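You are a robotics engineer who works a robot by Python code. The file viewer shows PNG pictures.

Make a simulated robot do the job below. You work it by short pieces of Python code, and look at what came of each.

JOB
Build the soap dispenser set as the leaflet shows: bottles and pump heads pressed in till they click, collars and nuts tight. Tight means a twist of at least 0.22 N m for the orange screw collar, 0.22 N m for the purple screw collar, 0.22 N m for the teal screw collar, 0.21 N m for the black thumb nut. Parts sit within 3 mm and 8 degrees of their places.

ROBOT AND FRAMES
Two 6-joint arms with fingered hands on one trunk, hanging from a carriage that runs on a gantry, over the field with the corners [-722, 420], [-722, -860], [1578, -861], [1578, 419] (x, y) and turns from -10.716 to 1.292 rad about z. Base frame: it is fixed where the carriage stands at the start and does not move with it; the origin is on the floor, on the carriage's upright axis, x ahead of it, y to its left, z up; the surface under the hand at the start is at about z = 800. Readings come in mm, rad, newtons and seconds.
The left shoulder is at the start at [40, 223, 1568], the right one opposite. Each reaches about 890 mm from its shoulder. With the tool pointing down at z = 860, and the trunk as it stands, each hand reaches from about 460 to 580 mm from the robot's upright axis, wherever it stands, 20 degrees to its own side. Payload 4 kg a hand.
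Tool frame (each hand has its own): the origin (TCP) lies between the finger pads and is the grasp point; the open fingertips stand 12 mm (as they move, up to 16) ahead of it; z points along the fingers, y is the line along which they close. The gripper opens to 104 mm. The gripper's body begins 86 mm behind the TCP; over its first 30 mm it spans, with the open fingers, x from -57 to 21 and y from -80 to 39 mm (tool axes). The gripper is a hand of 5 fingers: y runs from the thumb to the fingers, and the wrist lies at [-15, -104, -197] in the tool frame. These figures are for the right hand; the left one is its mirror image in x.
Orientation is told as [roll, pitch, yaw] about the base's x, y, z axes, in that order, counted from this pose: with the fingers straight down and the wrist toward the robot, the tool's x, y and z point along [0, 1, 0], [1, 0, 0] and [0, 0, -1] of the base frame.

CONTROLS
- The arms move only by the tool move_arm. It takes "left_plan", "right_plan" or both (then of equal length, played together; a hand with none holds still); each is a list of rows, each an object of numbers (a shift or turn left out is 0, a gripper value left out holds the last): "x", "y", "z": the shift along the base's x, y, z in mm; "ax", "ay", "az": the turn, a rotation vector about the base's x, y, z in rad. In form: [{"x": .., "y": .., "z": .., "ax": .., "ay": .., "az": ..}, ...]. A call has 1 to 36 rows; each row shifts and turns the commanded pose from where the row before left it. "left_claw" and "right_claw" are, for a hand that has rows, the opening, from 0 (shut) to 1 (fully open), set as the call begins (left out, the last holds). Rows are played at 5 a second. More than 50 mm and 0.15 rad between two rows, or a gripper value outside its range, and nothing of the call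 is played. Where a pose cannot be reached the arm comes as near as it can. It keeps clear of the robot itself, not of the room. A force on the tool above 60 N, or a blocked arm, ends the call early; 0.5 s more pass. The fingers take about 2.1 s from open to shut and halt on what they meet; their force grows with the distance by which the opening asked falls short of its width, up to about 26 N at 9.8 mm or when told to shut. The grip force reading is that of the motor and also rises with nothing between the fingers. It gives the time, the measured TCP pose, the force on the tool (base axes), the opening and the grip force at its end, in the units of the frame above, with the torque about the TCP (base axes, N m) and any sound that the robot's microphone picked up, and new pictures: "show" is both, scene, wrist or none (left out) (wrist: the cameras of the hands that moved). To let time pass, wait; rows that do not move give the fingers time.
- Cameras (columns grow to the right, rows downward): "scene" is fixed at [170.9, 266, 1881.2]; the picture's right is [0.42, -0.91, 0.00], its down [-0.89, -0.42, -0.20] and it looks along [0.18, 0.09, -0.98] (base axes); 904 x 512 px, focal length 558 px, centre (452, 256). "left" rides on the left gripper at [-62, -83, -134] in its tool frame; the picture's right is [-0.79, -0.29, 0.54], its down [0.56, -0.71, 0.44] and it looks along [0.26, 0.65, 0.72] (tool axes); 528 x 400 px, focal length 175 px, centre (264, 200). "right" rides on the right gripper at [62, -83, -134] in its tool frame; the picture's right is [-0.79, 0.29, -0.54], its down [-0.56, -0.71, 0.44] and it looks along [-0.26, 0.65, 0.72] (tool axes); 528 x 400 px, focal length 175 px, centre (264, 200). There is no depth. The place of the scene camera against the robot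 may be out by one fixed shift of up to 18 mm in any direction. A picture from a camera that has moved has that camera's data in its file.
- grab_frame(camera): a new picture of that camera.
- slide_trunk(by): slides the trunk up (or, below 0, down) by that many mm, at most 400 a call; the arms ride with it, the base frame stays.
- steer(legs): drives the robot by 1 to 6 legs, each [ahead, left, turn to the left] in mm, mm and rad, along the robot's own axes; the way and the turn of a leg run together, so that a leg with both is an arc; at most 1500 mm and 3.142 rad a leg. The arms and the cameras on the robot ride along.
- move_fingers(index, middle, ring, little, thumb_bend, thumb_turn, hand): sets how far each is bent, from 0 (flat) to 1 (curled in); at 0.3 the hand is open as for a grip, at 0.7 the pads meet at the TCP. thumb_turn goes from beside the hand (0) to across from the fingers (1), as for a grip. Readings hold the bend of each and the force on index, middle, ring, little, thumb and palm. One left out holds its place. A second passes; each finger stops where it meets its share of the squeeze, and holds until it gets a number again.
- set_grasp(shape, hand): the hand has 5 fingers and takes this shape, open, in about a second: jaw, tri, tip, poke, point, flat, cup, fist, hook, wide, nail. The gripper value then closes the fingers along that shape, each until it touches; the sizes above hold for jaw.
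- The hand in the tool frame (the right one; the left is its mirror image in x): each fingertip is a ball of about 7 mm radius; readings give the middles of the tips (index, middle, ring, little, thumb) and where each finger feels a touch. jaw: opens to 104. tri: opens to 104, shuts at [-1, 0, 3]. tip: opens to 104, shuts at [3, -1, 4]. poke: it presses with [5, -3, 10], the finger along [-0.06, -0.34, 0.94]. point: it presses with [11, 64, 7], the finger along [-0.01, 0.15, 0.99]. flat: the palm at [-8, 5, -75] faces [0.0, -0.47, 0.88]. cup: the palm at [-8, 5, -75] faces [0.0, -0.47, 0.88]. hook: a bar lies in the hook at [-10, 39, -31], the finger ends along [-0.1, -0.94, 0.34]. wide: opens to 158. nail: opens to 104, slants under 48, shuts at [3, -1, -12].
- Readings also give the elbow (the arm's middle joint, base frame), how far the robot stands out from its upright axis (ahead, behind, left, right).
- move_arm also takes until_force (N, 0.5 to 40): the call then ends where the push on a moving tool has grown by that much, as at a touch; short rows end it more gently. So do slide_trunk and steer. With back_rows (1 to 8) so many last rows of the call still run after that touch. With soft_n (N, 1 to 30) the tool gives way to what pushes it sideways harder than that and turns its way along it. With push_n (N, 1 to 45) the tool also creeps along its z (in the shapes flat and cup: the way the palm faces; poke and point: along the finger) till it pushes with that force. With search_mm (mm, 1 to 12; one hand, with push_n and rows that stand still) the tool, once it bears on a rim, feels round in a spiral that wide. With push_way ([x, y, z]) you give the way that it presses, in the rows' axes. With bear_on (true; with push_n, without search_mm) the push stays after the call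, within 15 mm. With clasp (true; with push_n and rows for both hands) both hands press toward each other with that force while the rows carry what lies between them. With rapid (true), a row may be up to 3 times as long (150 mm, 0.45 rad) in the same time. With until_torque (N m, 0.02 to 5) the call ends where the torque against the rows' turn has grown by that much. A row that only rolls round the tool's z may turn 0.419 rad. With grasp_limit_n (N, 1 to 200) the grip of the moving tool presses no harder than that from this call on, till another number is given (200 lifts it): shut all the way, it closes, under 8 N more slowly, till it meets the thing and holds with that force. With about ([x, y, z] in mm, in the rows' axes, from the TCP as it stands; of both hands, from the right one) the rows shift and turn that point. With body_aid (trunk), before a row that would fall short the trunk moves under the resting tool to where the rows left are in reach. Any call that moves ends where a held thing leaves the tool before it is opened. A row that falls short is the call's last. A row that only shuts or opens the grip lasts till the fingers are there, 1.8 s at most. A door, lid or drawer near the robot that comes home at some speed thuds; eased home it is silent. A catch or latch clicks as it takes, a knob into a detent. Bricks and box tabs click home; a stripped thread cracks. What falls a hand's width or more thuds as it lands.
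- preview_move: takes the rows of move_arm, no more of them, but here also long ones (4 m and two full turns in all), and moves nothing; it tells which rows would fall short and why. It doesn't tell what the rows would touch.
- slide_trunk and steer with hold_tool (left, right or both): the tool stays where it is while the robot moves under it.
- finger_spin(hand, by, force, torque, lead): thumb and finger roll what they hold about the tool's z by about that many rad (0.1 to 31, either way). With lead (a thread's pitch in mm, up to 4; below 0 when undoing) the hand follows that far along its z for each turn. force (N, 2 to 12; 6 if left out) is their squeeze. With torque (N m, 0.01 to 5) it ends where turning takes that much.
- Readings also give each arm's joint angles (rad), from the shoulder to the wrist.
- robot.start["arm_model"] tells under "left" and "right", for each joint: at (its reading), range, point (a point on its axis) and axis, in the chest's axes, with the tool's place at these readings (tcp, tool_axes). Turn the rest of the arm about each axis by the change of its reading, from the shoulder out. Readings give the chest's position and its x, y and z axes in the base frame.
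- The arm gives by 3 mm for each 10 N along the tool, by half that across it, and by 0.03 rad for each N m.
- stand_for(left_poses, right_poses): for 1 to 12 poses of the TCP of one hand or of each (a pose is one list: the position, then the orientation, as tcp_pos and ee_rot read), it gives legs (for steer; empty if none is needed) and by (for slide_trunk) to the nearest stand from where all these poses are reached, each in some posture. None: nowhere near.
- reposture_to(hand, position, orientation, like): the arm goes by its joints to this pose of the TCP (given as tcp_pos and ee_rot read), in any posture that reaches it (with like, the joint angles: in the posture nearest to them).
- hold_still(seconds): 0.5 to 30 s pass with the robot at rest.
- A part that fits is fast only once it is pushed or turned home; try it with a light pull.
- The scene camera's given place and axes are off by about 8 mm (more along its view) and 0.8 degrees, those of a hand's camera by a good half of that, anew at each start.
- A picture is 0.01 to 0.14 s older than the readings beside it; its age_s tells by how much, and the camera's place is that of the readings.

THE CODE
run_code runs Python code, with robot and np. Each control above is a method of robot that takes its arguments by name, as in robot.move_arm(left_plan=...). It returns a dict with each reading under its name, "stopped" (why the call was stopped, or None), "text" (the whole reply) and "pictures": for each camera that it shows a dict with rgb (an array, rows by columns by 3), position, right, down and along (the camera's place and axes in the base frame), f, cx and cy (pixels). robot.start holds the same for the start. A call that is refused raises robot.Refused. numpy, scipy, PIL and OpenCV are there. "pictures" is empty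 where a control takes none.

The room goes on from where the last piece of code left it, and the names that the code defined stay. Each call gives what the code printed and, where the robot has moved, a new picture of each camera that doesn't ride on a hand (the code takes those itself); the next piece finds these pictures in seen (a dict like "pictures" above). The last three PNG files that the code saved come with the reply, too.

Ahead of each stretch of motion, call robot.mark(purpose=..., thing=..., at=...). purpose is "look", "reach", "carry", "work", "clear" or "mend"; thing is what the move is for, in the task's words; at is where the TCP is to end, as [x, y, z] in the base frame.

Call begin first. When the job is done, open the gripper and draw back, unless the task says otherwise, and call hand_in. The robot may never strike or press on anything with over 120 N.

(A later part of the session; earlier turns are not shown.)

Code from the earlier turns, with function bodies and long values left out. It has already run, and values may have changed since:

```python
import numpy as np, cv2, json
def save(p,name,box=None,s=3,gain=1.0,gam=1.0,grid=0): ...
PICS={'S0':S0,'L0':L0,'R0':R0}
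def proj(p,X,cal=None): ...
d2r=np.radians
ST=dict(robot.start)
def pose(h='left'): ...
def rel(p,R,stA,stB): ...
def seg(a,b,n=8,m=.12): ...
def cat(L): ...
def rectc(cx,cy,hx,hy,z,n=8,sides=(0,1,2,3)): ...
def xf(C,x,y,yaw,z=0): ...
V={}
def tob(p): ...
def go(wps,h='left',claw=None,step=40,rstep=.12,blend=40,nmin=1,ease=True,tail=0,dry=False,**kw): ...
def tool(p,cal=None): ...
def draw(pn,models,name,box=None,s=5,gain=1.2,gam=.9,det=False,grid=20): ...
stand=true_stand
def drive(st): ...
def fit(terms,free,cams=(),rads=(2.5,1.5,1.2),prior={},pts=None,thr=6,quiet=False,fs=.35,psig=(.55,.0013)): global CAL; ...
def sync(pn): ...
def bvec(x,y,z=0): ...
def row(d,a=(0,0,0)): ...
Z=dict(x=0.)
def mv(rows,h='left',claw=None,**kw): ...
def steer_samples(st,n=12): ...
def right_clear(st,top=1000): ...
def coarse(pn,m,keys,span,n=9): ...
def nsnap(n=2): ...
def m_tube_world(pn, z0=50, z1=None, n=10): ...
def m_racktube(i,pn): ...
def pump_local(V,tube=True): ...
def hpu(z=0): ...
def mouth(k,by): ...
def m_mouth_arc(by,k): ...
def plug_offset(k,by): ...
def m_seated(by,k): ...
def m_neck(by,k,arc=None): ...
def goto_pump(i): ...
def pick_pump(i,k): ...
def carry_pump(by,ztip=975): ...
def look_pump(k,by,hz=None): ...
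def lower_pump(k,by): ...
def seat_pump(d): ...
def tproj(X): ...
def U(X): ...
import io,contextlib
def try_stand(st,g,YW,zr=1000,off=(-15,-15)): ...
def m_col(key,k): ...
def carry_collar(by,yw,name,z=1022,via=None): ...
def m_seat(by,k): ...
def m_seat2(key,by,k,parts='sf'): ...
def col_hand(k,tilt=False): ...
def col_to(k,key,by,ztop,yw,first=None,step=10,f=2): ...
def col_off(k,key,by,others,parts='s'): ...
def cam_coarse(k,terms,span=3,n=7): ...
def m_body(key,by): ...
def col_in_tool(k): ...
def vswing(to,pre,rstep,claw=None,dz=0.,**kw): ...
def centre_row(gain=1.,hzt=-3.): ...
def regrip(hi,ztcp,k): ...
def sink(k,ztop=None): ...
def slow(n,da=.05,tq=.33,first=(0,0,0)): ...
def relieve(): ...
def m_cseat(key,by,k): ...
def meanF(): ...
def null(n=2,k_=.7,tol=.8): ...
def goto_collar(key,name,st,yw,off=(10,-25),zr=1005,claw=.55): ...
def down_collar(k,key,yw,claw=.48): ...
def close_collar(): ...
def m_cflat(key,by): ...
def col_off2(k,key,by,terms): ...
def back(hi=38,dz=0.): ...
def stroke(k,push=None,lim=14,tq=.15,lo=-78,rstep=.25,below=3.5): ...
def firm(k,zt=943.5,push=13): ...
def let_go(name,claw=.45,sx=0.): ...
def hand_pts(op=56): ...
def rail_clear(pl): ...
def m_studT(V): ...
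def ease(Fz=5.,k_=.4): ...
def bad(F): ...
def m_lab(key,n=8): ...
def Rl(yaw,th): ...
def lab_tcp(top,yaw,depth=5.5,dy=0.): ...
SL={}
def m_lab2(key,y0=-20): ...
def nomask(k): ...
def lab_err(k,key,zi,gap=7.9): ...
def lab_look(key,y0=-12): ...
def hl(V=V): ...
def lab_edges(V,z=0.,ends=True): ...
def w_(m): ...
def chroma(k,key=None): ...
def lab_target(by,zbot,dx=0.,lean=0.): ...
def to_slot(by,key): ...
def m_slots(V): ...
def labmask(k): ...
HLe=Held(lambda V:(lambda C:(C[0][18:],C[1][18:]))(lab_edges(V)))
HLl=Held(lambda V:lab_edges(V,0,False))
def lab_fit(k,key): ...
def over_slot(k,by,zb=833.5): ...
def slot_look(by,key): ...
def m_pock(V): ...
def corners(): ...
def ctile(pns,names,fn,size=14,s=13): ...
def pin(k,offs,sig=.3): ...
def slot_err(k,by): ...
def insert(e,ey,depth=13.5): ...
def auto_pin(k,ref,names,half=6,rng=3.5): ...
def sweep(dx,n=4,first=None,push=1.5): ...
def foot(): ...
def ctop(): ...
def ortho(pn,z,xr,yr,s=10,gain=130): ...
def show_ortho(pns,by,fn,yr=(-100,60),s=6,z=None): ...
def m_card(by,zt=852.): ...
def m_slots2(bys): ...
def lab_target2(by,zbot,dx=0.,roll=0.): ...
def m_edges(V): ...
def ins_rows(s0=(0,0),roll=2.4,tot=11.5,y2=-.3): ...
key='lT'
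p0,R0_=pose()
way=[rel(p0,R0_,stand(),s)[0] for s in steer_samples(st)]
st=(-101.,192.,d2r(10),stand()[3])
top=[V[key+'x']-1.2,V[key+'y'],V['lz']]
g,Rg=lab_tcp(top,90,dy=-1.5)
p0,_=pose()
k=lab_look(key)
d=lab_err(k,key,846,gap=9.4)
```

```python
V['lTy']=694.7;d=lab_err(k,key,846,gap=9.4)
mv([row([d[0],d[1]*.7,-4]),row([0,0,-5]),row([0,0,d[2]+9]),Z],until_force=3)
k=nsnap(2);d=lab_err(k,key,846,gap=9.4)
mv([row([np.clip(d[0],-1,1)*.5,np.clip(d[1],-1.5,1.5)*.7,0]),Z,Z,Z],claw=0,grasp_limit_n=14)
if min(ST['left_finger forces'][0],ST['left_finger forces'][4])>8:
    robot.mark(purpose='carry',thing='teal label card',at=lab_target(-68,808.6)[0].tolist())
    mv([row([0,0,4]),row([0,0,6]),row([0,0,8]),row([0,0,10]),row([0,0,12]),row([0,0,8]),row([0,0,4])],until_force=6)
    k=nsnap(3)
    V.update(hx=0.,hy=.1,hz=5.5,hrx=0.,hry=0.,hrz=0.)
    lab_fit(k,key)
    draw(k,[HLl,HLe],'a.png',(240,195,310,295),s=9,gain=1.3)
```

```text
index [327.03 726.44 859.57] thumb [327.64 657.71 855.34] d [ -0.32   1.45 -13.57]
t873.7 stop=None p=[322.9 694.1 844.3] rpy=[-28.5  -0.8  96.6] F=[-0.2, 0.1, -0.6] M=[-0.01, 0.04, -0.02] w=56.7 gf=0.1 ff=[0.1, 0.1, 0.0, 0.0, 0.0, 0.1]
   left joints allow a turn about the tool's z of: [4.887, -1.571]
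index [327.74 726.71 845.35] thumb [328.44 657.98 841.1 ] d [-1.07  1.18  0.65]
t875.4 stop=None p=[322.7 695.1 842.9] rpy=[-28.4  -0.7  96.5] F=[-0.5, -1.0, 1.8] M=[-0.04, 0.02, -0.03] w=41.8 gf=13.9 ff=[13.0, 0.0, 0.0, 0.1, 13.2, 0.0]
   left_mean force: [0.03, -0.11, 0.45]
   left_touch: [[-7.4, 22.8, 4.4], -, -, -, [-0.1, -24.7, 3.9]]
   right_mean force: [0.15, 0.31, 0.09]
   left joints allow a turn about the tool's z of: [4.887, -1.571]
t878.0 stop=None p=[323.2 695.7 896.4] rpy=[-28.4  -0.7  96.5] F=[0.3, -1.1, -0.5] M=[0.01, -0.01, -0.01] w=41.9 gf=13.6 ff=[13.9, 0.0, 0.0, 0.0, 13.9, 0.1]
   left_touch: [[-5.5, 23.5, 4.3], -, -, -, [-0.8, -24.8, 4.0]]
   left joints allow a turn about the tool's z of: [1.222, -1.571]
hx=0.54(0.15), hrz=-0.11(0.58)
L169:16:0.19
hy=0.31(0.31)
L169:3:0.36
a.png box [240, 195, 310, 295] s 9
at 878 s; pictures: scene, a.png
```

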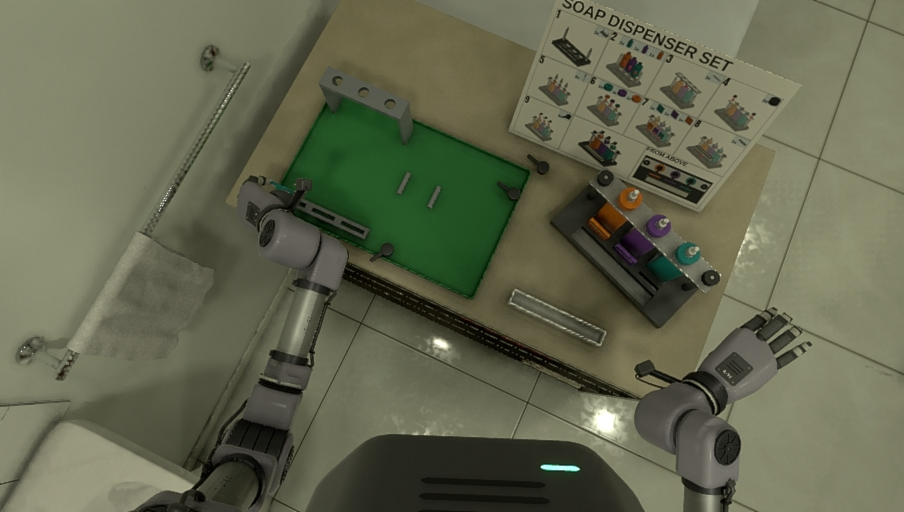

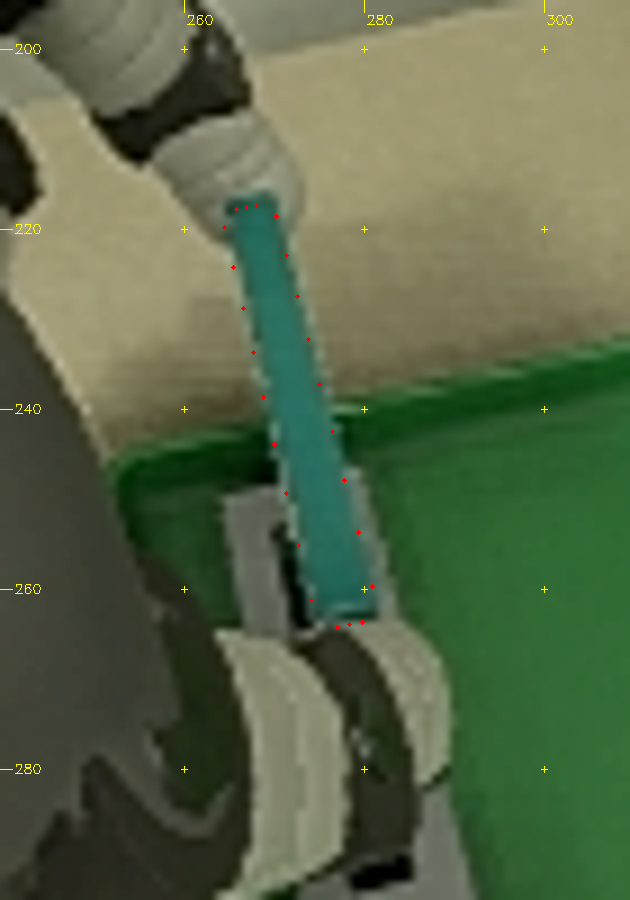

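```python
V.update(hz=7.2,hy=.15)
nomask(k);chroma(k,key);fit([(k,HLl)],['hx','hrz'],rads=(1.3,1.2),thr=5,prior=dict(hx=2,hrz=3));chroma(k)
fit([(k,HLl)],['hx','hrz'],rads=(1.2,),thr=5,prior=dict(hx=2,hrz=3))
draw(k,[HLl,HLe],'b.png',(240,195,310,295),s=9,gain=1.3)
by=-68.
st=to_slot(by,key);print(np.round(st,3))
p0,R0_=pose()
# clearance of the card's foot and the hand from the seated cards on the way
print([ (tob(rel(p0,R0_,stand(),s)[0])[:2]).round().tolist() for s in steer_samples(st)], ctop()[2]-V['lH'])
```

```text
hx=0.68(0.14), hrz=-0.51(0.57)
L169:14:0.09
hx=0.54(0.13), hrz=0.94(0.49)
L169:17:0.11
b.png box [240, 195, 310, 295] s 9
[[-438.0, 524.0], [-397.0, 476.0], [-359.0, 427.0], [-322.0, 376.0], [-287.0, 324.0], [-253.0, 271.0], [-221.0, 217.0], [-192.0, 162.0], [-164.0, 106.0], [-138.0, 49.0], [-114.0, -9.0], [-92.0, -68.0]]
right hand: to assembly 76, to leaflet 300, end [ 190. -786.  996.] lowest 960.0
[-151.18 -297.02   -0.21 1390.4 ]
[[-438.0, 524.0], [-397.0, 476.0], [-359.0, 427.0], [-322.0, 376.0], [-287.0, 324.0], [-253.0, 271.0], [-221.0, 217.0], [-192.0, 162.0], [-164.0, 106.0], [-138.0, 49.0], [-114.0, -9.0], [-92.0, -68.0]] 859.2096096555717
at 878 s; pictures: b.png
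```

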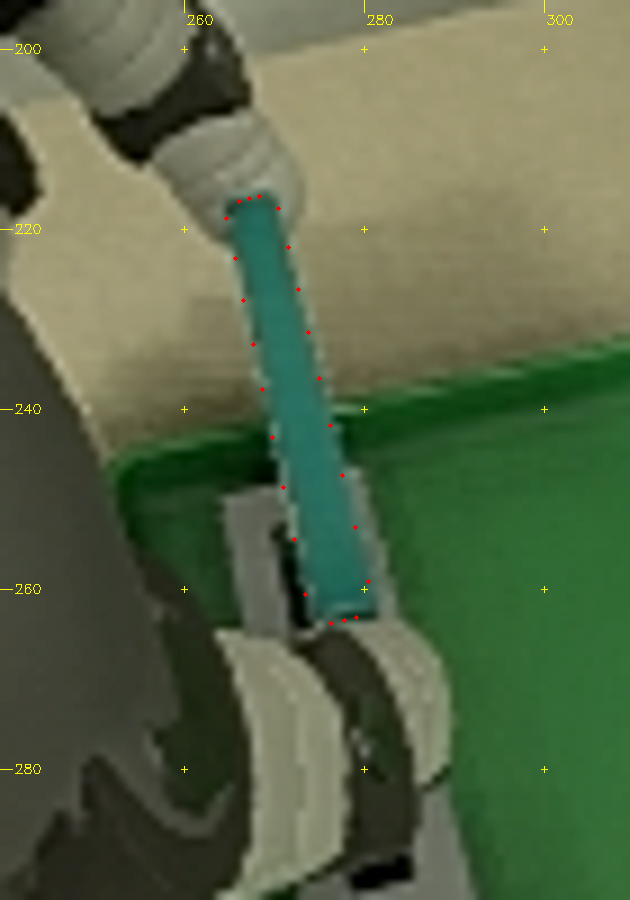

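```python
V.update(hx=.4,hrz=-.3)
drive(st)
k=nsnap(3);labmask(k)
def m_near(V):
    z=V['bz']
    return xf(cat([rectc(V['sx'],-68,V['sh'],V['sl'],z,6,(0,2)),rectc(V['sx'],-68,V['sh'],V['sl'],z,2,(1,3)),rectc(V['tx'],0,V['th'],V['tl'],z,16,(0,)),rectc(V['tx'],0,V['th'],V['tl'],z,5,(1,))]),V['bx'],V['by'],V['bw'])
fit([(k,m_near)],[],(k,),rads=(2.5,1.3,1.2),thr=4)
slot_err(k,by);KT=k
draw(k,[m_near,m_card(0),m_card(68),HLl],'a.png',(240,160,390,360),s=5,gain=1.8,gam=.7)
```

```text
t881.3 stop=None p=[427.4  -1.  895.4] rpy=[-28.3  -0.9  75. ] F=[0.2, -0.4, 0.4] M=[0.02, -0.06, 0.0] w=41.8 gf=14.0 ff=[13.2, 0.0, 0.0, 0.0, 13.3, 0.0]
   left_touch: [[-7.1, 23.1, 4.0], -, -, -, [-1.6, -24.8, 2.7]]
   stand [-151.3  -315.1    -0.21 1390.8 ] wanted [-151.18 -297.02   -0.21 1390.4 ]
L170 [ 0.9  -0.46  0.13] [-0.01 -0.02 -0.01] sd [0.26 0.27 0.5 ]
L170:21:0.08
top [-37.76 -18.52 901.79] bottom [-37.68 -18.32 858.49] yaw 0.22 tilt [0.11 0.27]
a.png box [240, 160, 390, 360] s 5
at 881 s; pictures: scene, a.png
```

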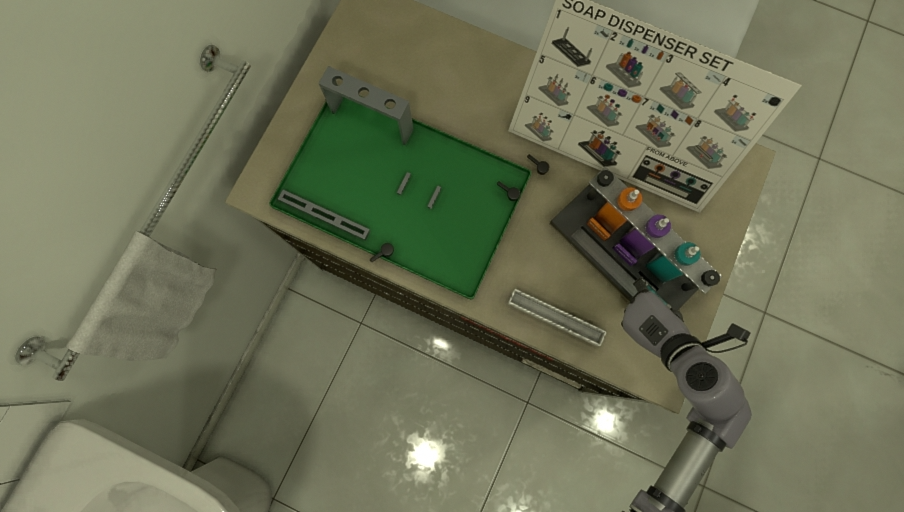

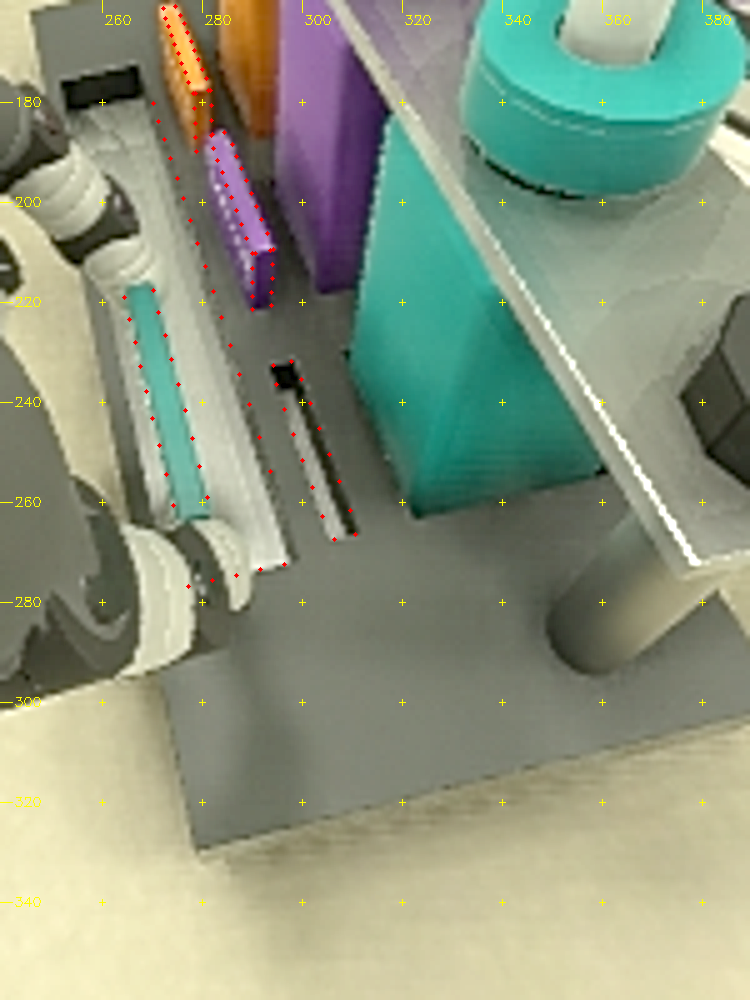

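```python
V['oln']=V['ol'];V['oxf']=V['ox']-V['oh']
def m_outn(V): return xf(cat([seg((V['oxf']+3,-V['oln'],V['bz']),(10,-V['oln'],V['bz']),14,0),seg((V['oxf'],-V['oln']+3,V['bz']),(V['oxf'],-V['oln']+22,V['bz']),6,0)]),V['bx'],V['by'],V['bw'])
fit([(k,m_outn)],['oln','oxf'],rads=(2.5,1.3),thr=5);print(V['ol'],V['ox']-V['oh'])
sync(k);pa,Ra=lab_target2(by,843,.4,2.5);pb,Rb_=lab_target2(by,830,.4,2.5)
go([(pa,Ra),(pb,None)],step=14,blend=5,tail=1)
k=nsnap(3);nomask(k);chroma(k,key);fit([(k,HLl)],['hx','hrz'],rads=(1.3,1.2),thr=5,prior=dict(hx=2,hrz=3));chroma(k);labmask(k)
def m_tn(V): return cat([m_outn(V),xf(cat([rectc(V['tx'],0,V['th'],V['tl'],V['bz'],16,(0,))]),V['bx'],V['by'],V['bw'])])
fit([(k,m_tn)],[],(k,),rads=(2.5,1.3,1.2),thr=5,psig=(1.2,.0013))
slot_err(k,by)
show_ortho([KT,k],by,'a.png',yr=(-85,100),s=6)
draw(k,[m_tn,m_card(0),HLl,HLe],'b.png',(230,170,380,400),s=5,gain=1.8,gam=.7)
```

```text
oln=145.07(0.13), oxf=-92.37(0.23)
L170:17:0.10
145.101104058508 -92.15740901901202
t883.6 stop=None p=[469.2   1.1 866.5] rpy=[-28.6  -2.9  74.8] F=[0.1, 0.6, -0.7] M=[0.01, 0.02, 0.01] w=41.9 gf=14.2 ff=[13.6, 0.0, 0.1, 0.0, 13.8, 0.0]
   left_touch: [[-7.1, 23.0, 4.1], -, -, -, [0.9, -25.1, 3.5]]
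   left joints allow a turn about the tool's z of: [1.047, -1.571]
hx=0.93(0.13), hrz=1.39(0.55)
L171:17:0.16
L171 [ 0.38  0.16 -0.06] [ 0.   -0.   -0.01] sd [0.32 0.19 1.17]
L171:20:0.19
top [ -0.67  -0.56 873.36] bottom [ -0.67   1.15 830.09] yaw -1.64 tilt [0.   2.25]
b.png box [230, 170, 380, 400] s 5
at 884 s; pictures: scene, a.png, b.png
```

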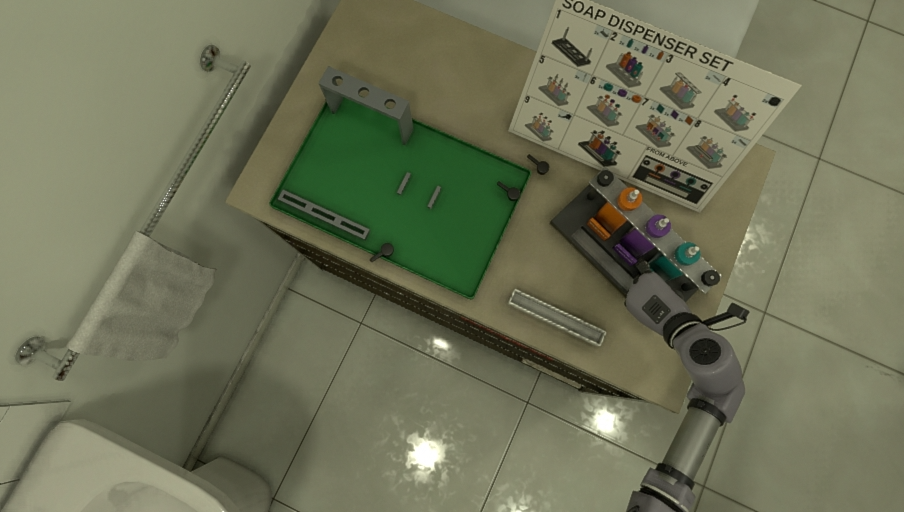

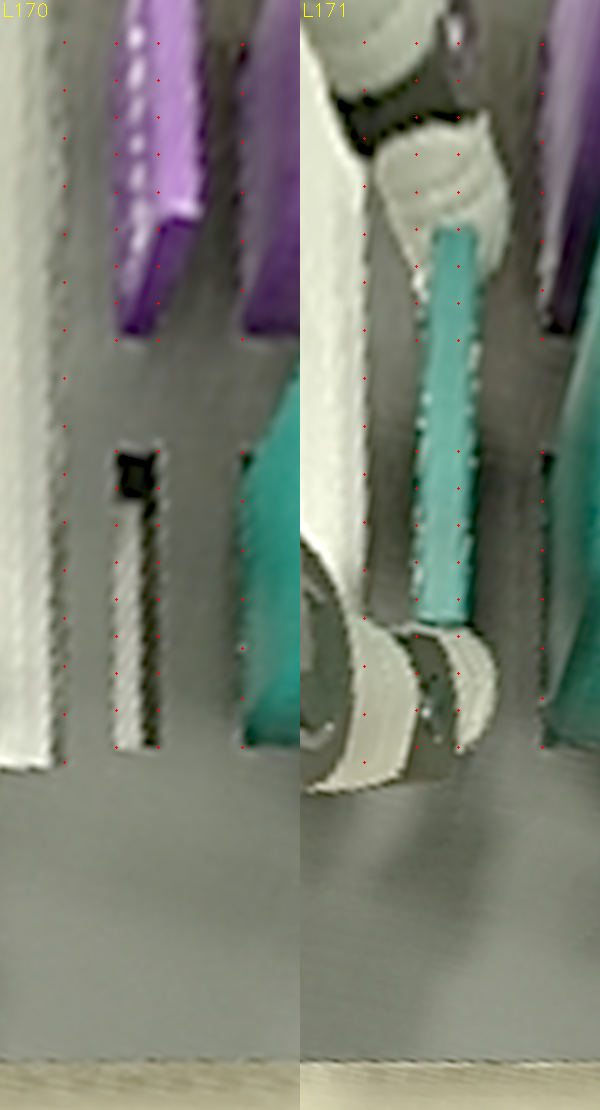

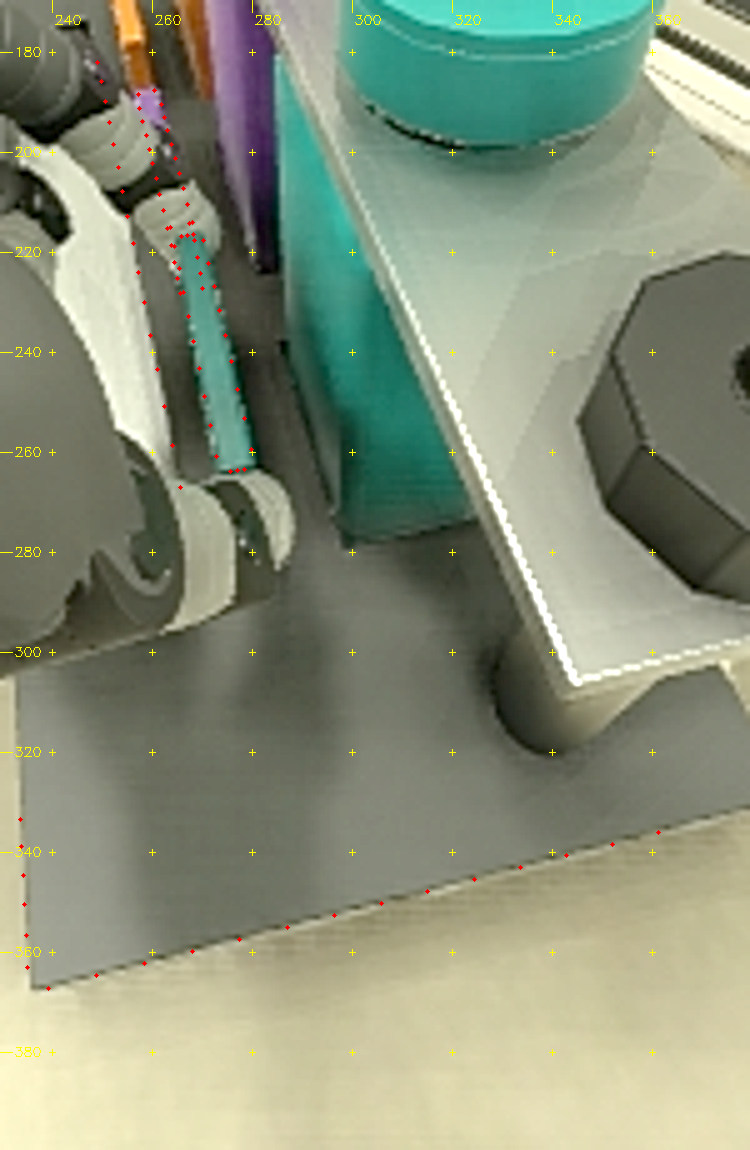

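```python
def midline(pn,by,ch,pr=True):
    tp,tR=tool(PICS[pn]);b,Rr=hl();T=tp+tR@b;Rw=tR@Rr
    ys=np.arange(-19,22,1.);xs=np.arange(-7,7,.1);out=[]
    ey=Rw[:,1]*np.sign(Rw[:,1]@bvec(0,1));ex=bvec(1,0)
    for y in ys:
        X=T+y*ey+xs[:,None]*ex;m=proj(PICS[pn],X).astype(np.float32)
        a=cv2.remap(PICS[pn]['f32'],m[None,:,0],m[None,:,1],cv2.INTER_CUBIC)[0];c=ch(a);c=np.clip(c-.25*c.max(),0,None)
        xm=(c*xs).sum()/c.sum();q=tob(T+y*ey+xm*ex)-[V['sx'],by,0];out.append(q[:2])
    out=np.array(out);pf=np.polyfit(out[:,1],out[:,0],1)
    if pr: print(pn,'x at centre %.2f yaw %.2f rms %.2f'%(pf[1],-np.degrees(pf[0]),np.std(np.polyval(pf,out[:,1])-out[:,0])))
    return pf
chT=lambda a:(a[:,1]+a[:,2])/2-a[:,0];chO=lambda a:a[:,0]-a[:,2];chP=lambda a:a[:,2]-a[:,1]
midline(k,-68,chT);midline(KT,-68,chT)
Vs=dict(V);V.update(hz=5.5,hx=.36,hrz=.1)
for pn in ['L160','L161','L162','L163','L164']: midline(pn,68,chO)
V.update(hz=5.3,hx=-.6,hrz=.46)
for pn in ['L146','L150','L151','L152','L153']: midline(pn,0,chP)
V.update(Vs)
```

```text
L171 x at centre -0.56 yaw -1.71 rms 0.16
L170 x at centre -37.41 yaw -0.39 rms 0.04
L160 x at centre -48.04 yaw -0.56 rms 0.06
L161 x at centre -1.87 yaw -1.68 rms 0.10
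L162 x at centre 0.37 yaw -1.50 rms 0.11
L163 x at centre 0.62 yaw -0.58 rms 0.11
L164 x at centre 0.17 yaw -1.19 rms 0.08
L146 x at centre 0.27 yaw 0.71 rms 0.19
L150 x at centre 1.25 yaw 0.27 rms 0.17
L151 x at centre 0.56 yaw 0.45 rms 0.16
L152 x at centre 0.95 yaw 0.31 rms 0.12
L153 x at centre 0.46 yaw 0.85 rms 0.19
at 884 s; pictures: none, as the robot has not moved
```

```python
K1=k;V.update(hx=.7,hrz=.7)
s=bvec(.65,-.65)
mv([row([s[0],s[1],-.8],(0,0,.0175)),row([0,0,-1.4]),Z],about=foot().tolist())
k=nsnap(3);labmask(k)
fit([(k,m_tn)],[],(k,),rads=(2.5,1.3,1.2),thr=5,psig=(1.2,.0013))
slot_err(k,by);midline(k,by,chT)
show_ortho([KT,K1,k],by,'a.png',yr=(-85,100),s=6)
```

```text
t884.4 stop=None p=[470.8   0.4 864.9] rpy=[-28.6  -3.   75.7] F=[-0.1, 0.4, -0.1] M=[0.01, 0.0, 0.02] w=41.8 gf=14.2 ff=[13.8, 0.1, 0.1, 0.1, 13.8, 0.0]
   left_touch: [[-6.7, 23.3, 4.3], -, -, -, [-0.8, -24.4, 2.7]]
   left joints allow a turn about the tool's z of: [1.047, -1.571]
L172 [ 0.38 -0.38 -0.13] [ 0.   -0.   -0.02] sd [0.32 0.2  1.16]
L172:20:0.18
top [  0.94  -1.51 871.14] bottom [  1.06   0.39 827.88] yaw -0.08 tilt [0.15 2.5 ]
L172 x at centre 0.77 yaw -0.57 rms 0.13
at 884 s; pictures: scene, a.png
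```

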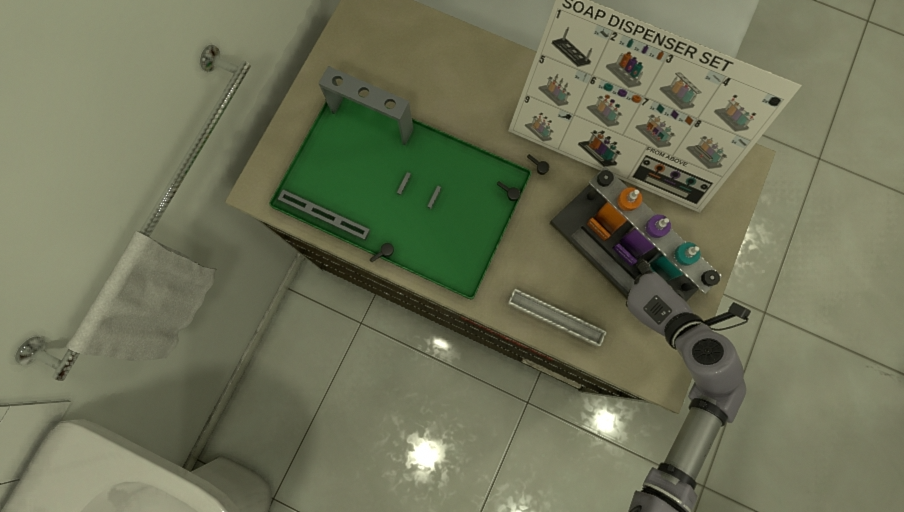

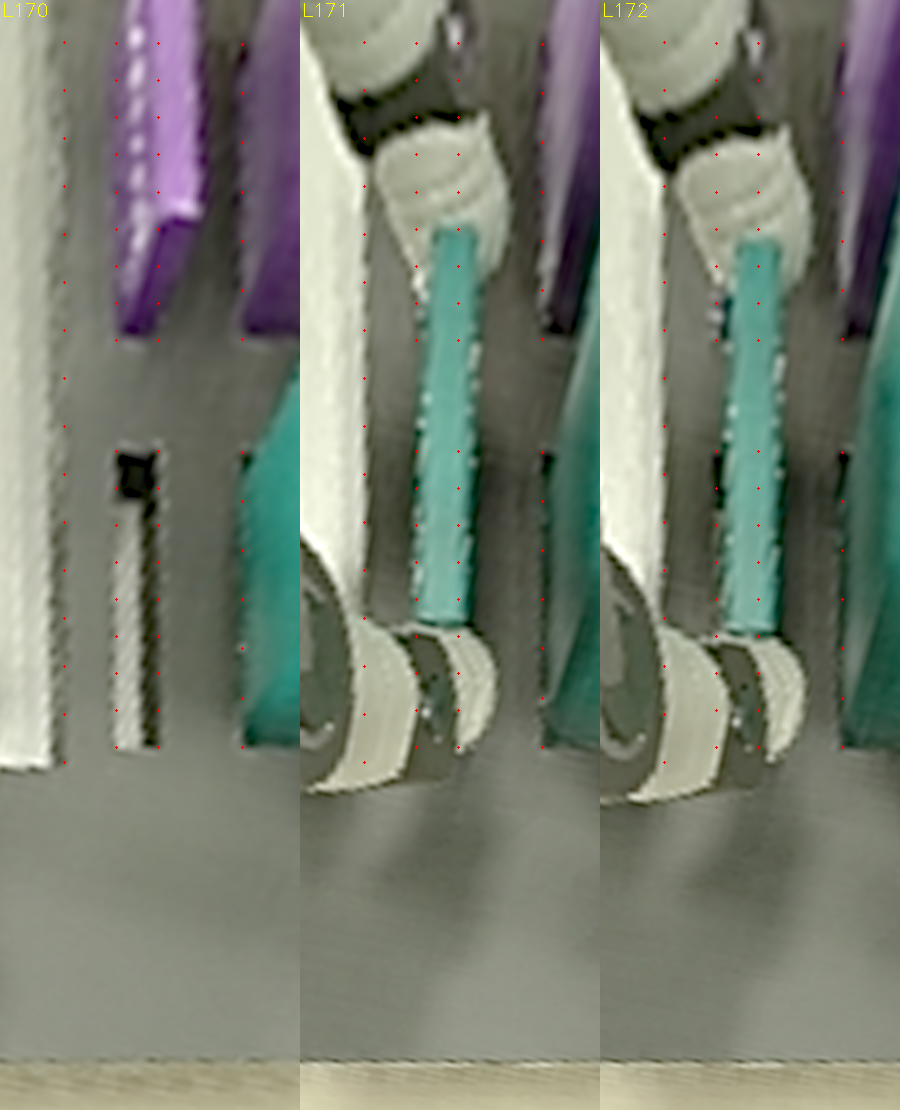

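```python
mv(ins_rows((-.45,-.1),tot=11.),about=foot().tolist(),until_force=2.5)
k=nsnap(3);labmask(k)
fit([(k,m_tn)],[],(k,),rads=(2.5,1.3,1.2),thr=5,psig=(1.,.0013))
slot_err(k,by);midline(k,by,chT)
save(PICS[k],'a.png',(200,150,360,380),s=4,gain=1.6,gam=.75)
```

```text
t885.6 stop=stopped in row 3 (left hand): the force on the tool changed by as much as was asked; the commanded pose now lies on the row's line, as far along as the tool got p=[470.4   1.  865.2] rpy=[-28.6  -2.8  75.7] F=[-0.6, 0.4, 1.7] M=[-0.08, 0.04, -0.02] w=42.3 gf=14.1 ff=[13.3, 0.1, 0.1, 0.0, 13.4, 0.1]
   left_touch: [[-6.8, 23.3, 4.4], -, -, -, [0.0, -25.3, 3.2]]
   left joints allow a turn about the tool's z of: [1.047, -1.571]
   stopped in row 3 (left hand): the force on the tool changed by as much as was asked; the commanded pose now lies on the row's line, as far along as the tool got
L173 [ 0.93  0.28 -0.17] [ 0.   -0.   -0.02] sd [0.29 0.17 0.97]
L173:20:0.19
top [  1.02  -0.69 871.09] bottom [  1.1    1.09 827.82] yaw -0.04 tilt [0.11 2.36]
L173 x at centre 1.02 yaw 0.14 rms 0.13
at 886 s; pictures: scene, a.png
```

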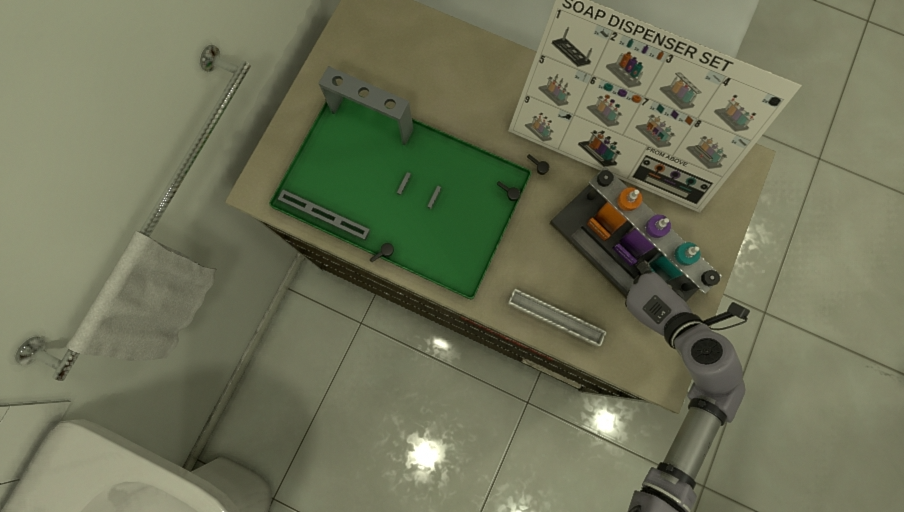

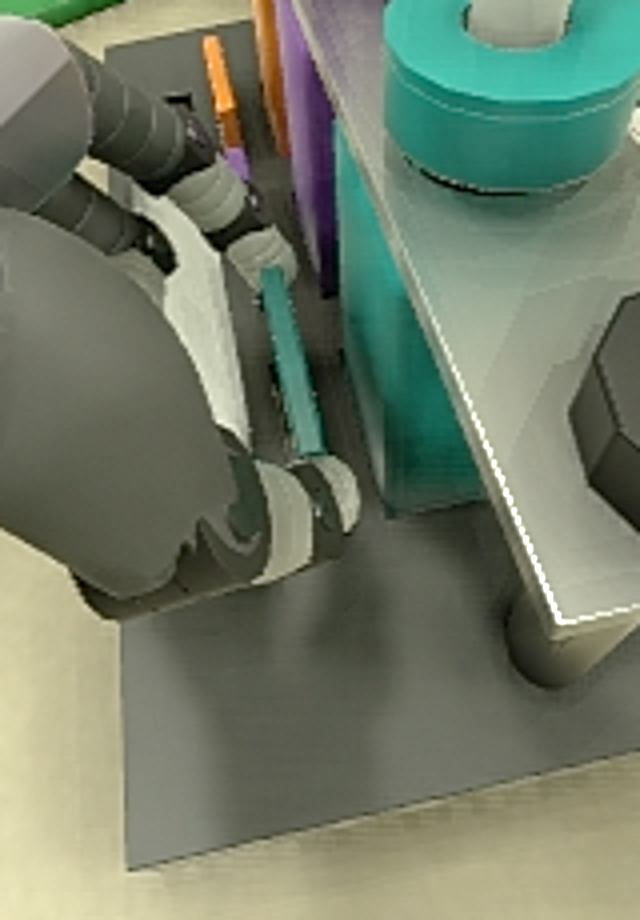

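```python
robot.mark(purpose='mend',thing='teal label card',at=lab_target(-68,814)[0].tolist())
s=bvec(-.7,-.6)
mv([row([0,0,1.5]),row([s[0],s[1],.5]),Z])
k=nsnap(3);labmask(k)
fit([(k,m_tn)],[],(k,),rads=(2.5,1.3,1.2),thr=5,psig=(1.,.0013))
slot_err(k,by);midline(k,by,chT)
show_ortho(['L172','L173',k],by,'a.png',yr=(-45,70),s=8)
```

```text
t886.3 stop=None p=[469.1   2.3 865.9] rpy=[-28.6  -3.   75.7] F=[-1.2, -1.1, 0.1] M=[0.0, -0.01, 0.0] w=41.7 gf=14.0 ff=[13.1, 0.0, 0.0, 0.0, 13.3, 0.0]
   left_touch: [[-7.2, 22.9, 3.7], -, -, -, [0.3, -24.8, 3.2]]
   left joints allow a turn about the tool's z of: [1.047, -1.571]
L174 [ 0.24 -0.19 -0.07] [-0.   -0.   -0.02] sd [0.29 0.17 0.97]
L174:20:0.19
top [ -1.72  -0.54 871.85] bottom [ -1.67   1.3  828.59] yaw -0.04 tilt [0.07 2.44]
L174 x at centre -1.84 yaw -0.55 rms 0.13
at 886 s; pictures: scene, a.png
```

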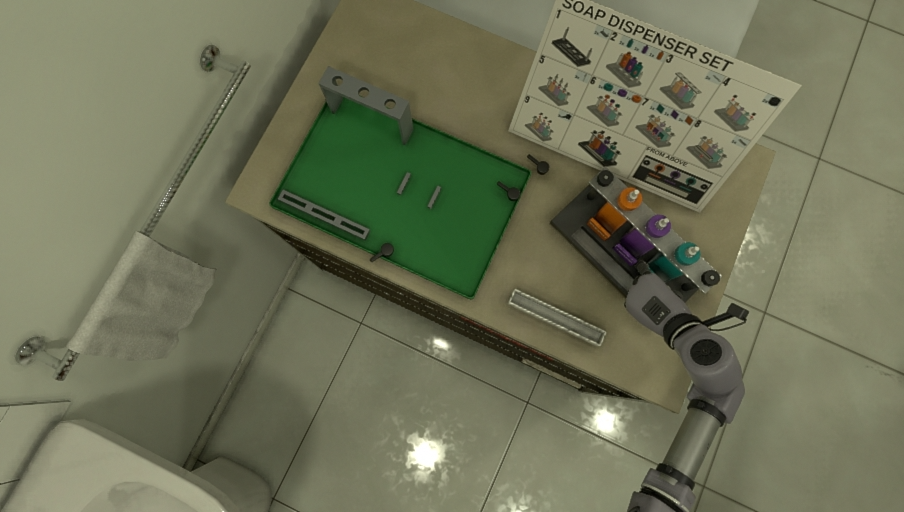

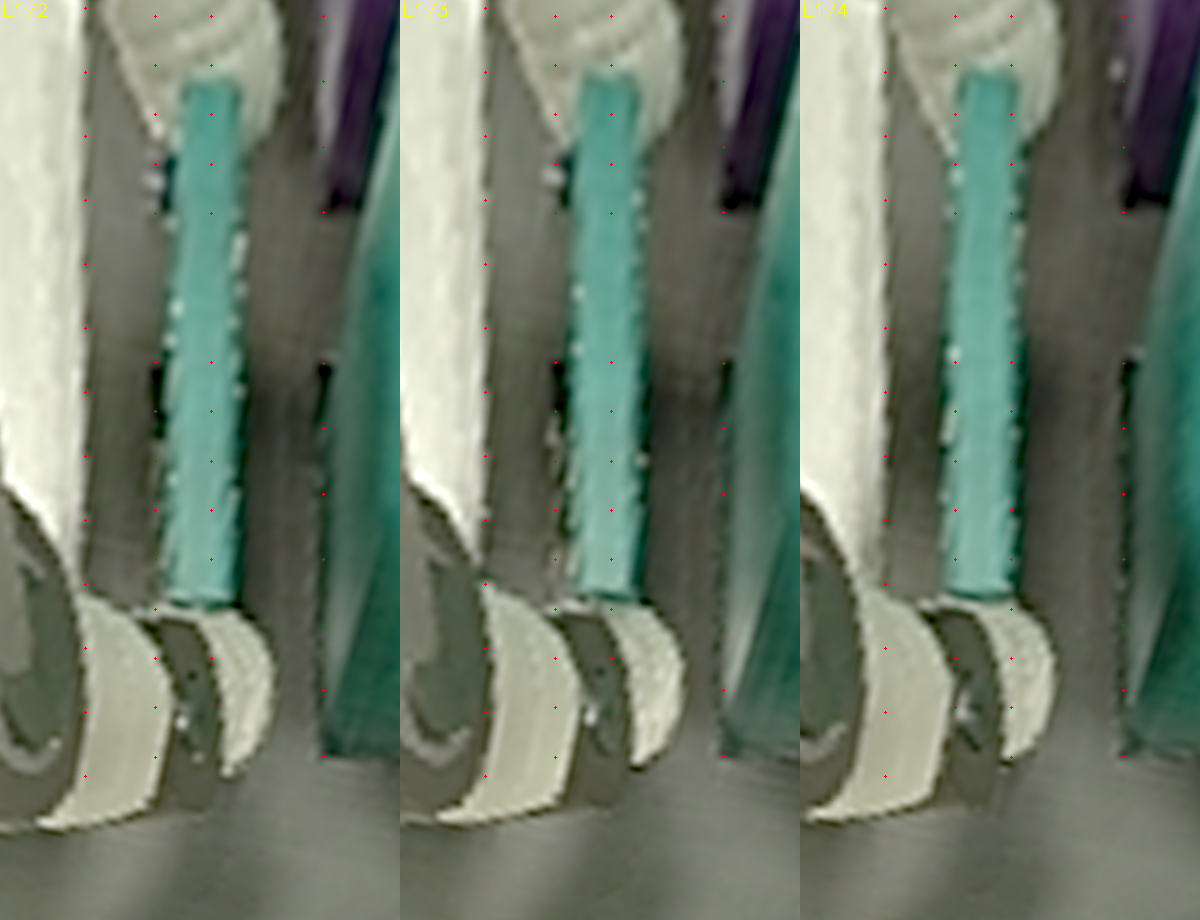

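```python
mv(ins_rows((0,-.6),tot=12.),about=foot().tolist(),until_force=2.5)
k=nsnap(3);labmask(k)
fit([(k,m_tn)],[],(k,),rads=(2.5,1.3,1.2),thr=5,psig=(1.,.0013))
slot_err(k,by);midline(k,by,chT)
show_ortho(['L172','L174',k],by,'a.png',yr=(-45,70),s=8)
```

```text
t887.9 stop=None p=[468.8   1.6 855.1] rpy=[-28.2  -0.9  75.7] F=[0.6, -0.5, 0.4] M=[-0.02, 0.01, -0.02] w=42.2 gf=13.9 ff=[13.3, 0.0, 0.1, 0.0, 13.4, 0.0]
   left_touch: [[-7.3, 23.0, 3.2], -, -, -, [0.1, -25.4, 3.5]]
   left joints allow a turn about the tool's z of: [1.047, -1.571]
L175 [ 0.67 -0.08 -0.1 ] [ 0.   -0.   -0.03] sd [0.3  0.17 0.97]
L175:20:0.30
top [ -0.36  -0.66 860.47] bottom [ -0.42  -0.38 817.17] yaw -0.09 tilt [-0.07  0.37]
L175 x at centre -0.23 yaw -0.08 rms 0.12
at 888 s; pictures: scene, a.png
```

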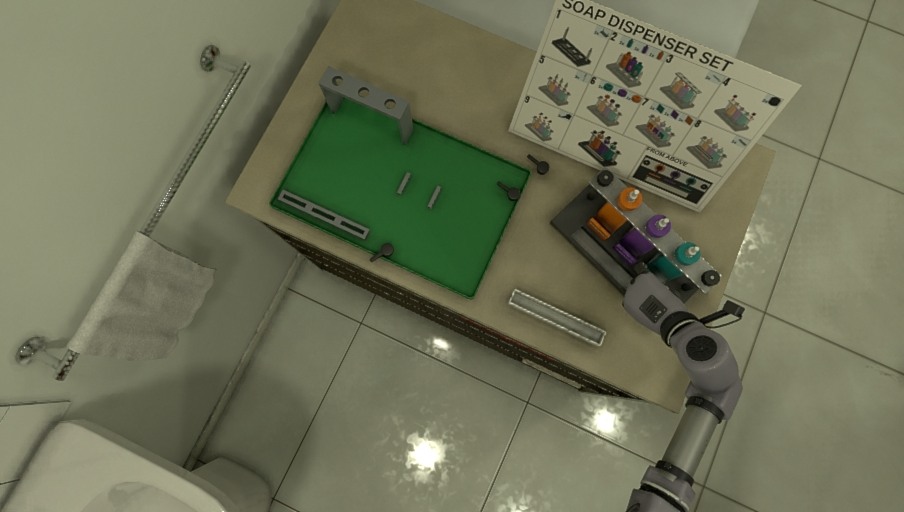

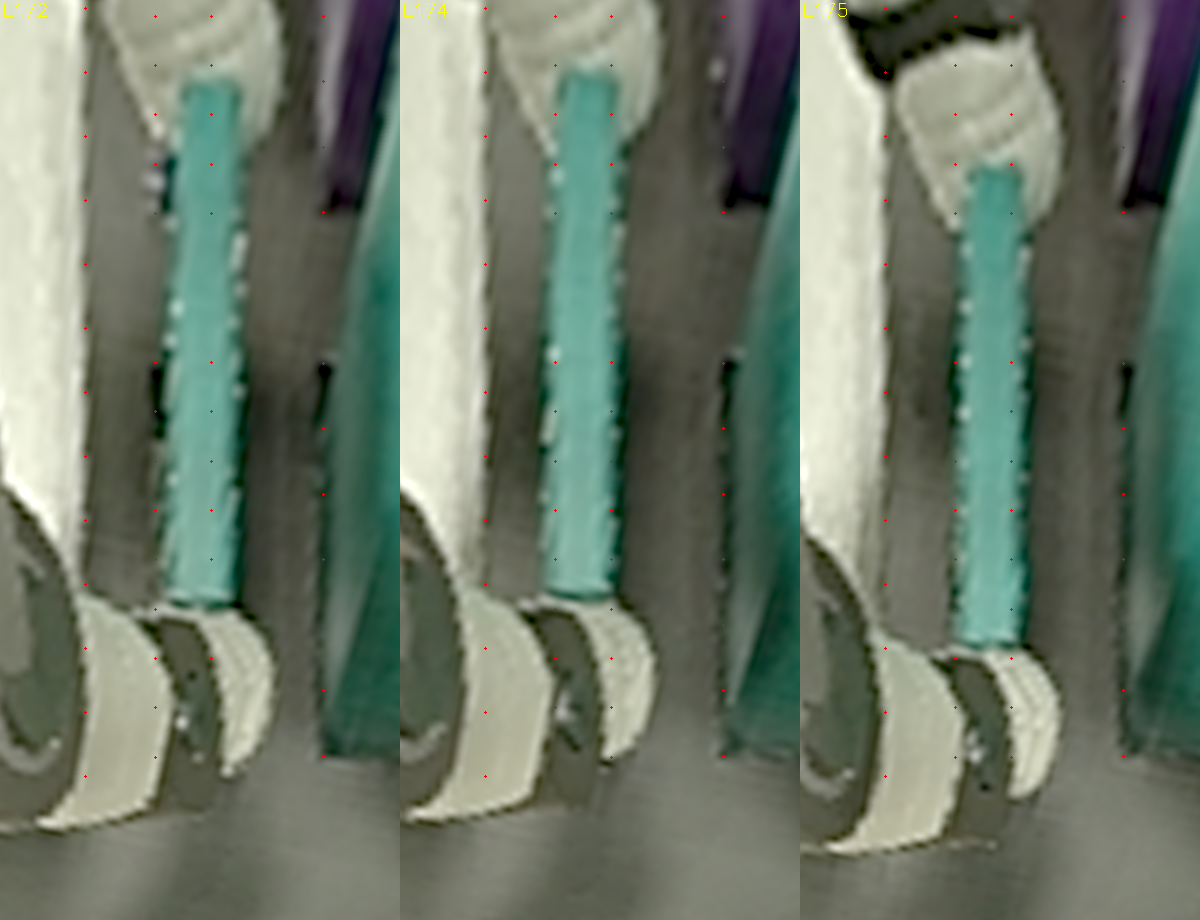

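```python
mv([row([0,0,-1.5]),row([0,0,-1.5])],until_force=2.5)
p0,R0_=pose()
robot.mark(purpose='clear',thing='teal label card',at=(p0+bvec(-45,0)+[0,0,46]).tolist())
mv([Z,Z],claw=.495)
go([(p0+[0,0,17]+bvec(-2,0),None),(p0+bvec(-45,0)+[0,0,46],None)],step=18,blend=8)
k=nsnap(3);nomask(k)
fit([(k,m_tn)],[],(k,),rads=(2.5,1.3),thr=4)
draw(k,[m_tn,m_card(0),m_card(68),m_card(-68)],'a.png',(240,150,390,350),s=5,gain=1.8,gam=.7)
save(PICS[k],'b.png',s=2.5)
```

```text
t888.5 stop=None p=[468.2   1.5 850. ] rpy=[-28.2  -0.9  75.7] F=[-0.3, 0.1, 0.0] M=[0.0, 0.0, 0.01] w=42.2 gf=13.9 ff=[13.4, 0.0, 0.0, 0.0, 13.3, 0.1]
   left_touch: [[-7.4, 22.7, 4.4], -, -, -, [-1.6, -24.7, 3.0]]
   left joints allow a turn about the tool's z of: [1.047, -1.571]
t890.2 stop=None p=[468.3   1.4 850.2] rpy=[-28.2  -0.9  75.7] F=[-0.2, -0.3, 0.5] M=[0.0, 0.01, -0.01] w=51.4 gf=0.1 ff=[0.0, 0.0, 0.1, 0.1, 0.0, 0.1]
   left_mean force: [-0.09, -0.09, -0.02]
   right_mean force: [0.19, -0.25, 0.0]
   left joints allow a turn about the tool's z of: [1.047, -1.571]
t891.6 stop=None p=[426.4  19.1 896.4] rpy=[-28.1  -1.1  75.6] F=[0.3, 0.1, 0.7] M=[0.0, 0.01, -0.01] w=51.4 gf=0.1 ff=[0.1, 0.0, 0.1, 0.1, 0.0, 0.0]
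   left joints allow a turn about the tool's z of: [1.222, -1.571]
L176 [ 0.7  -0.79  0.01] [-0.02 -0.02 -0.01] sd [0.21 0.16 0.54]
L176:24:0.19
a.png box [240, 150, 390, 350] s 5
at 892 s; pictures: scene, a.png, b.png
```

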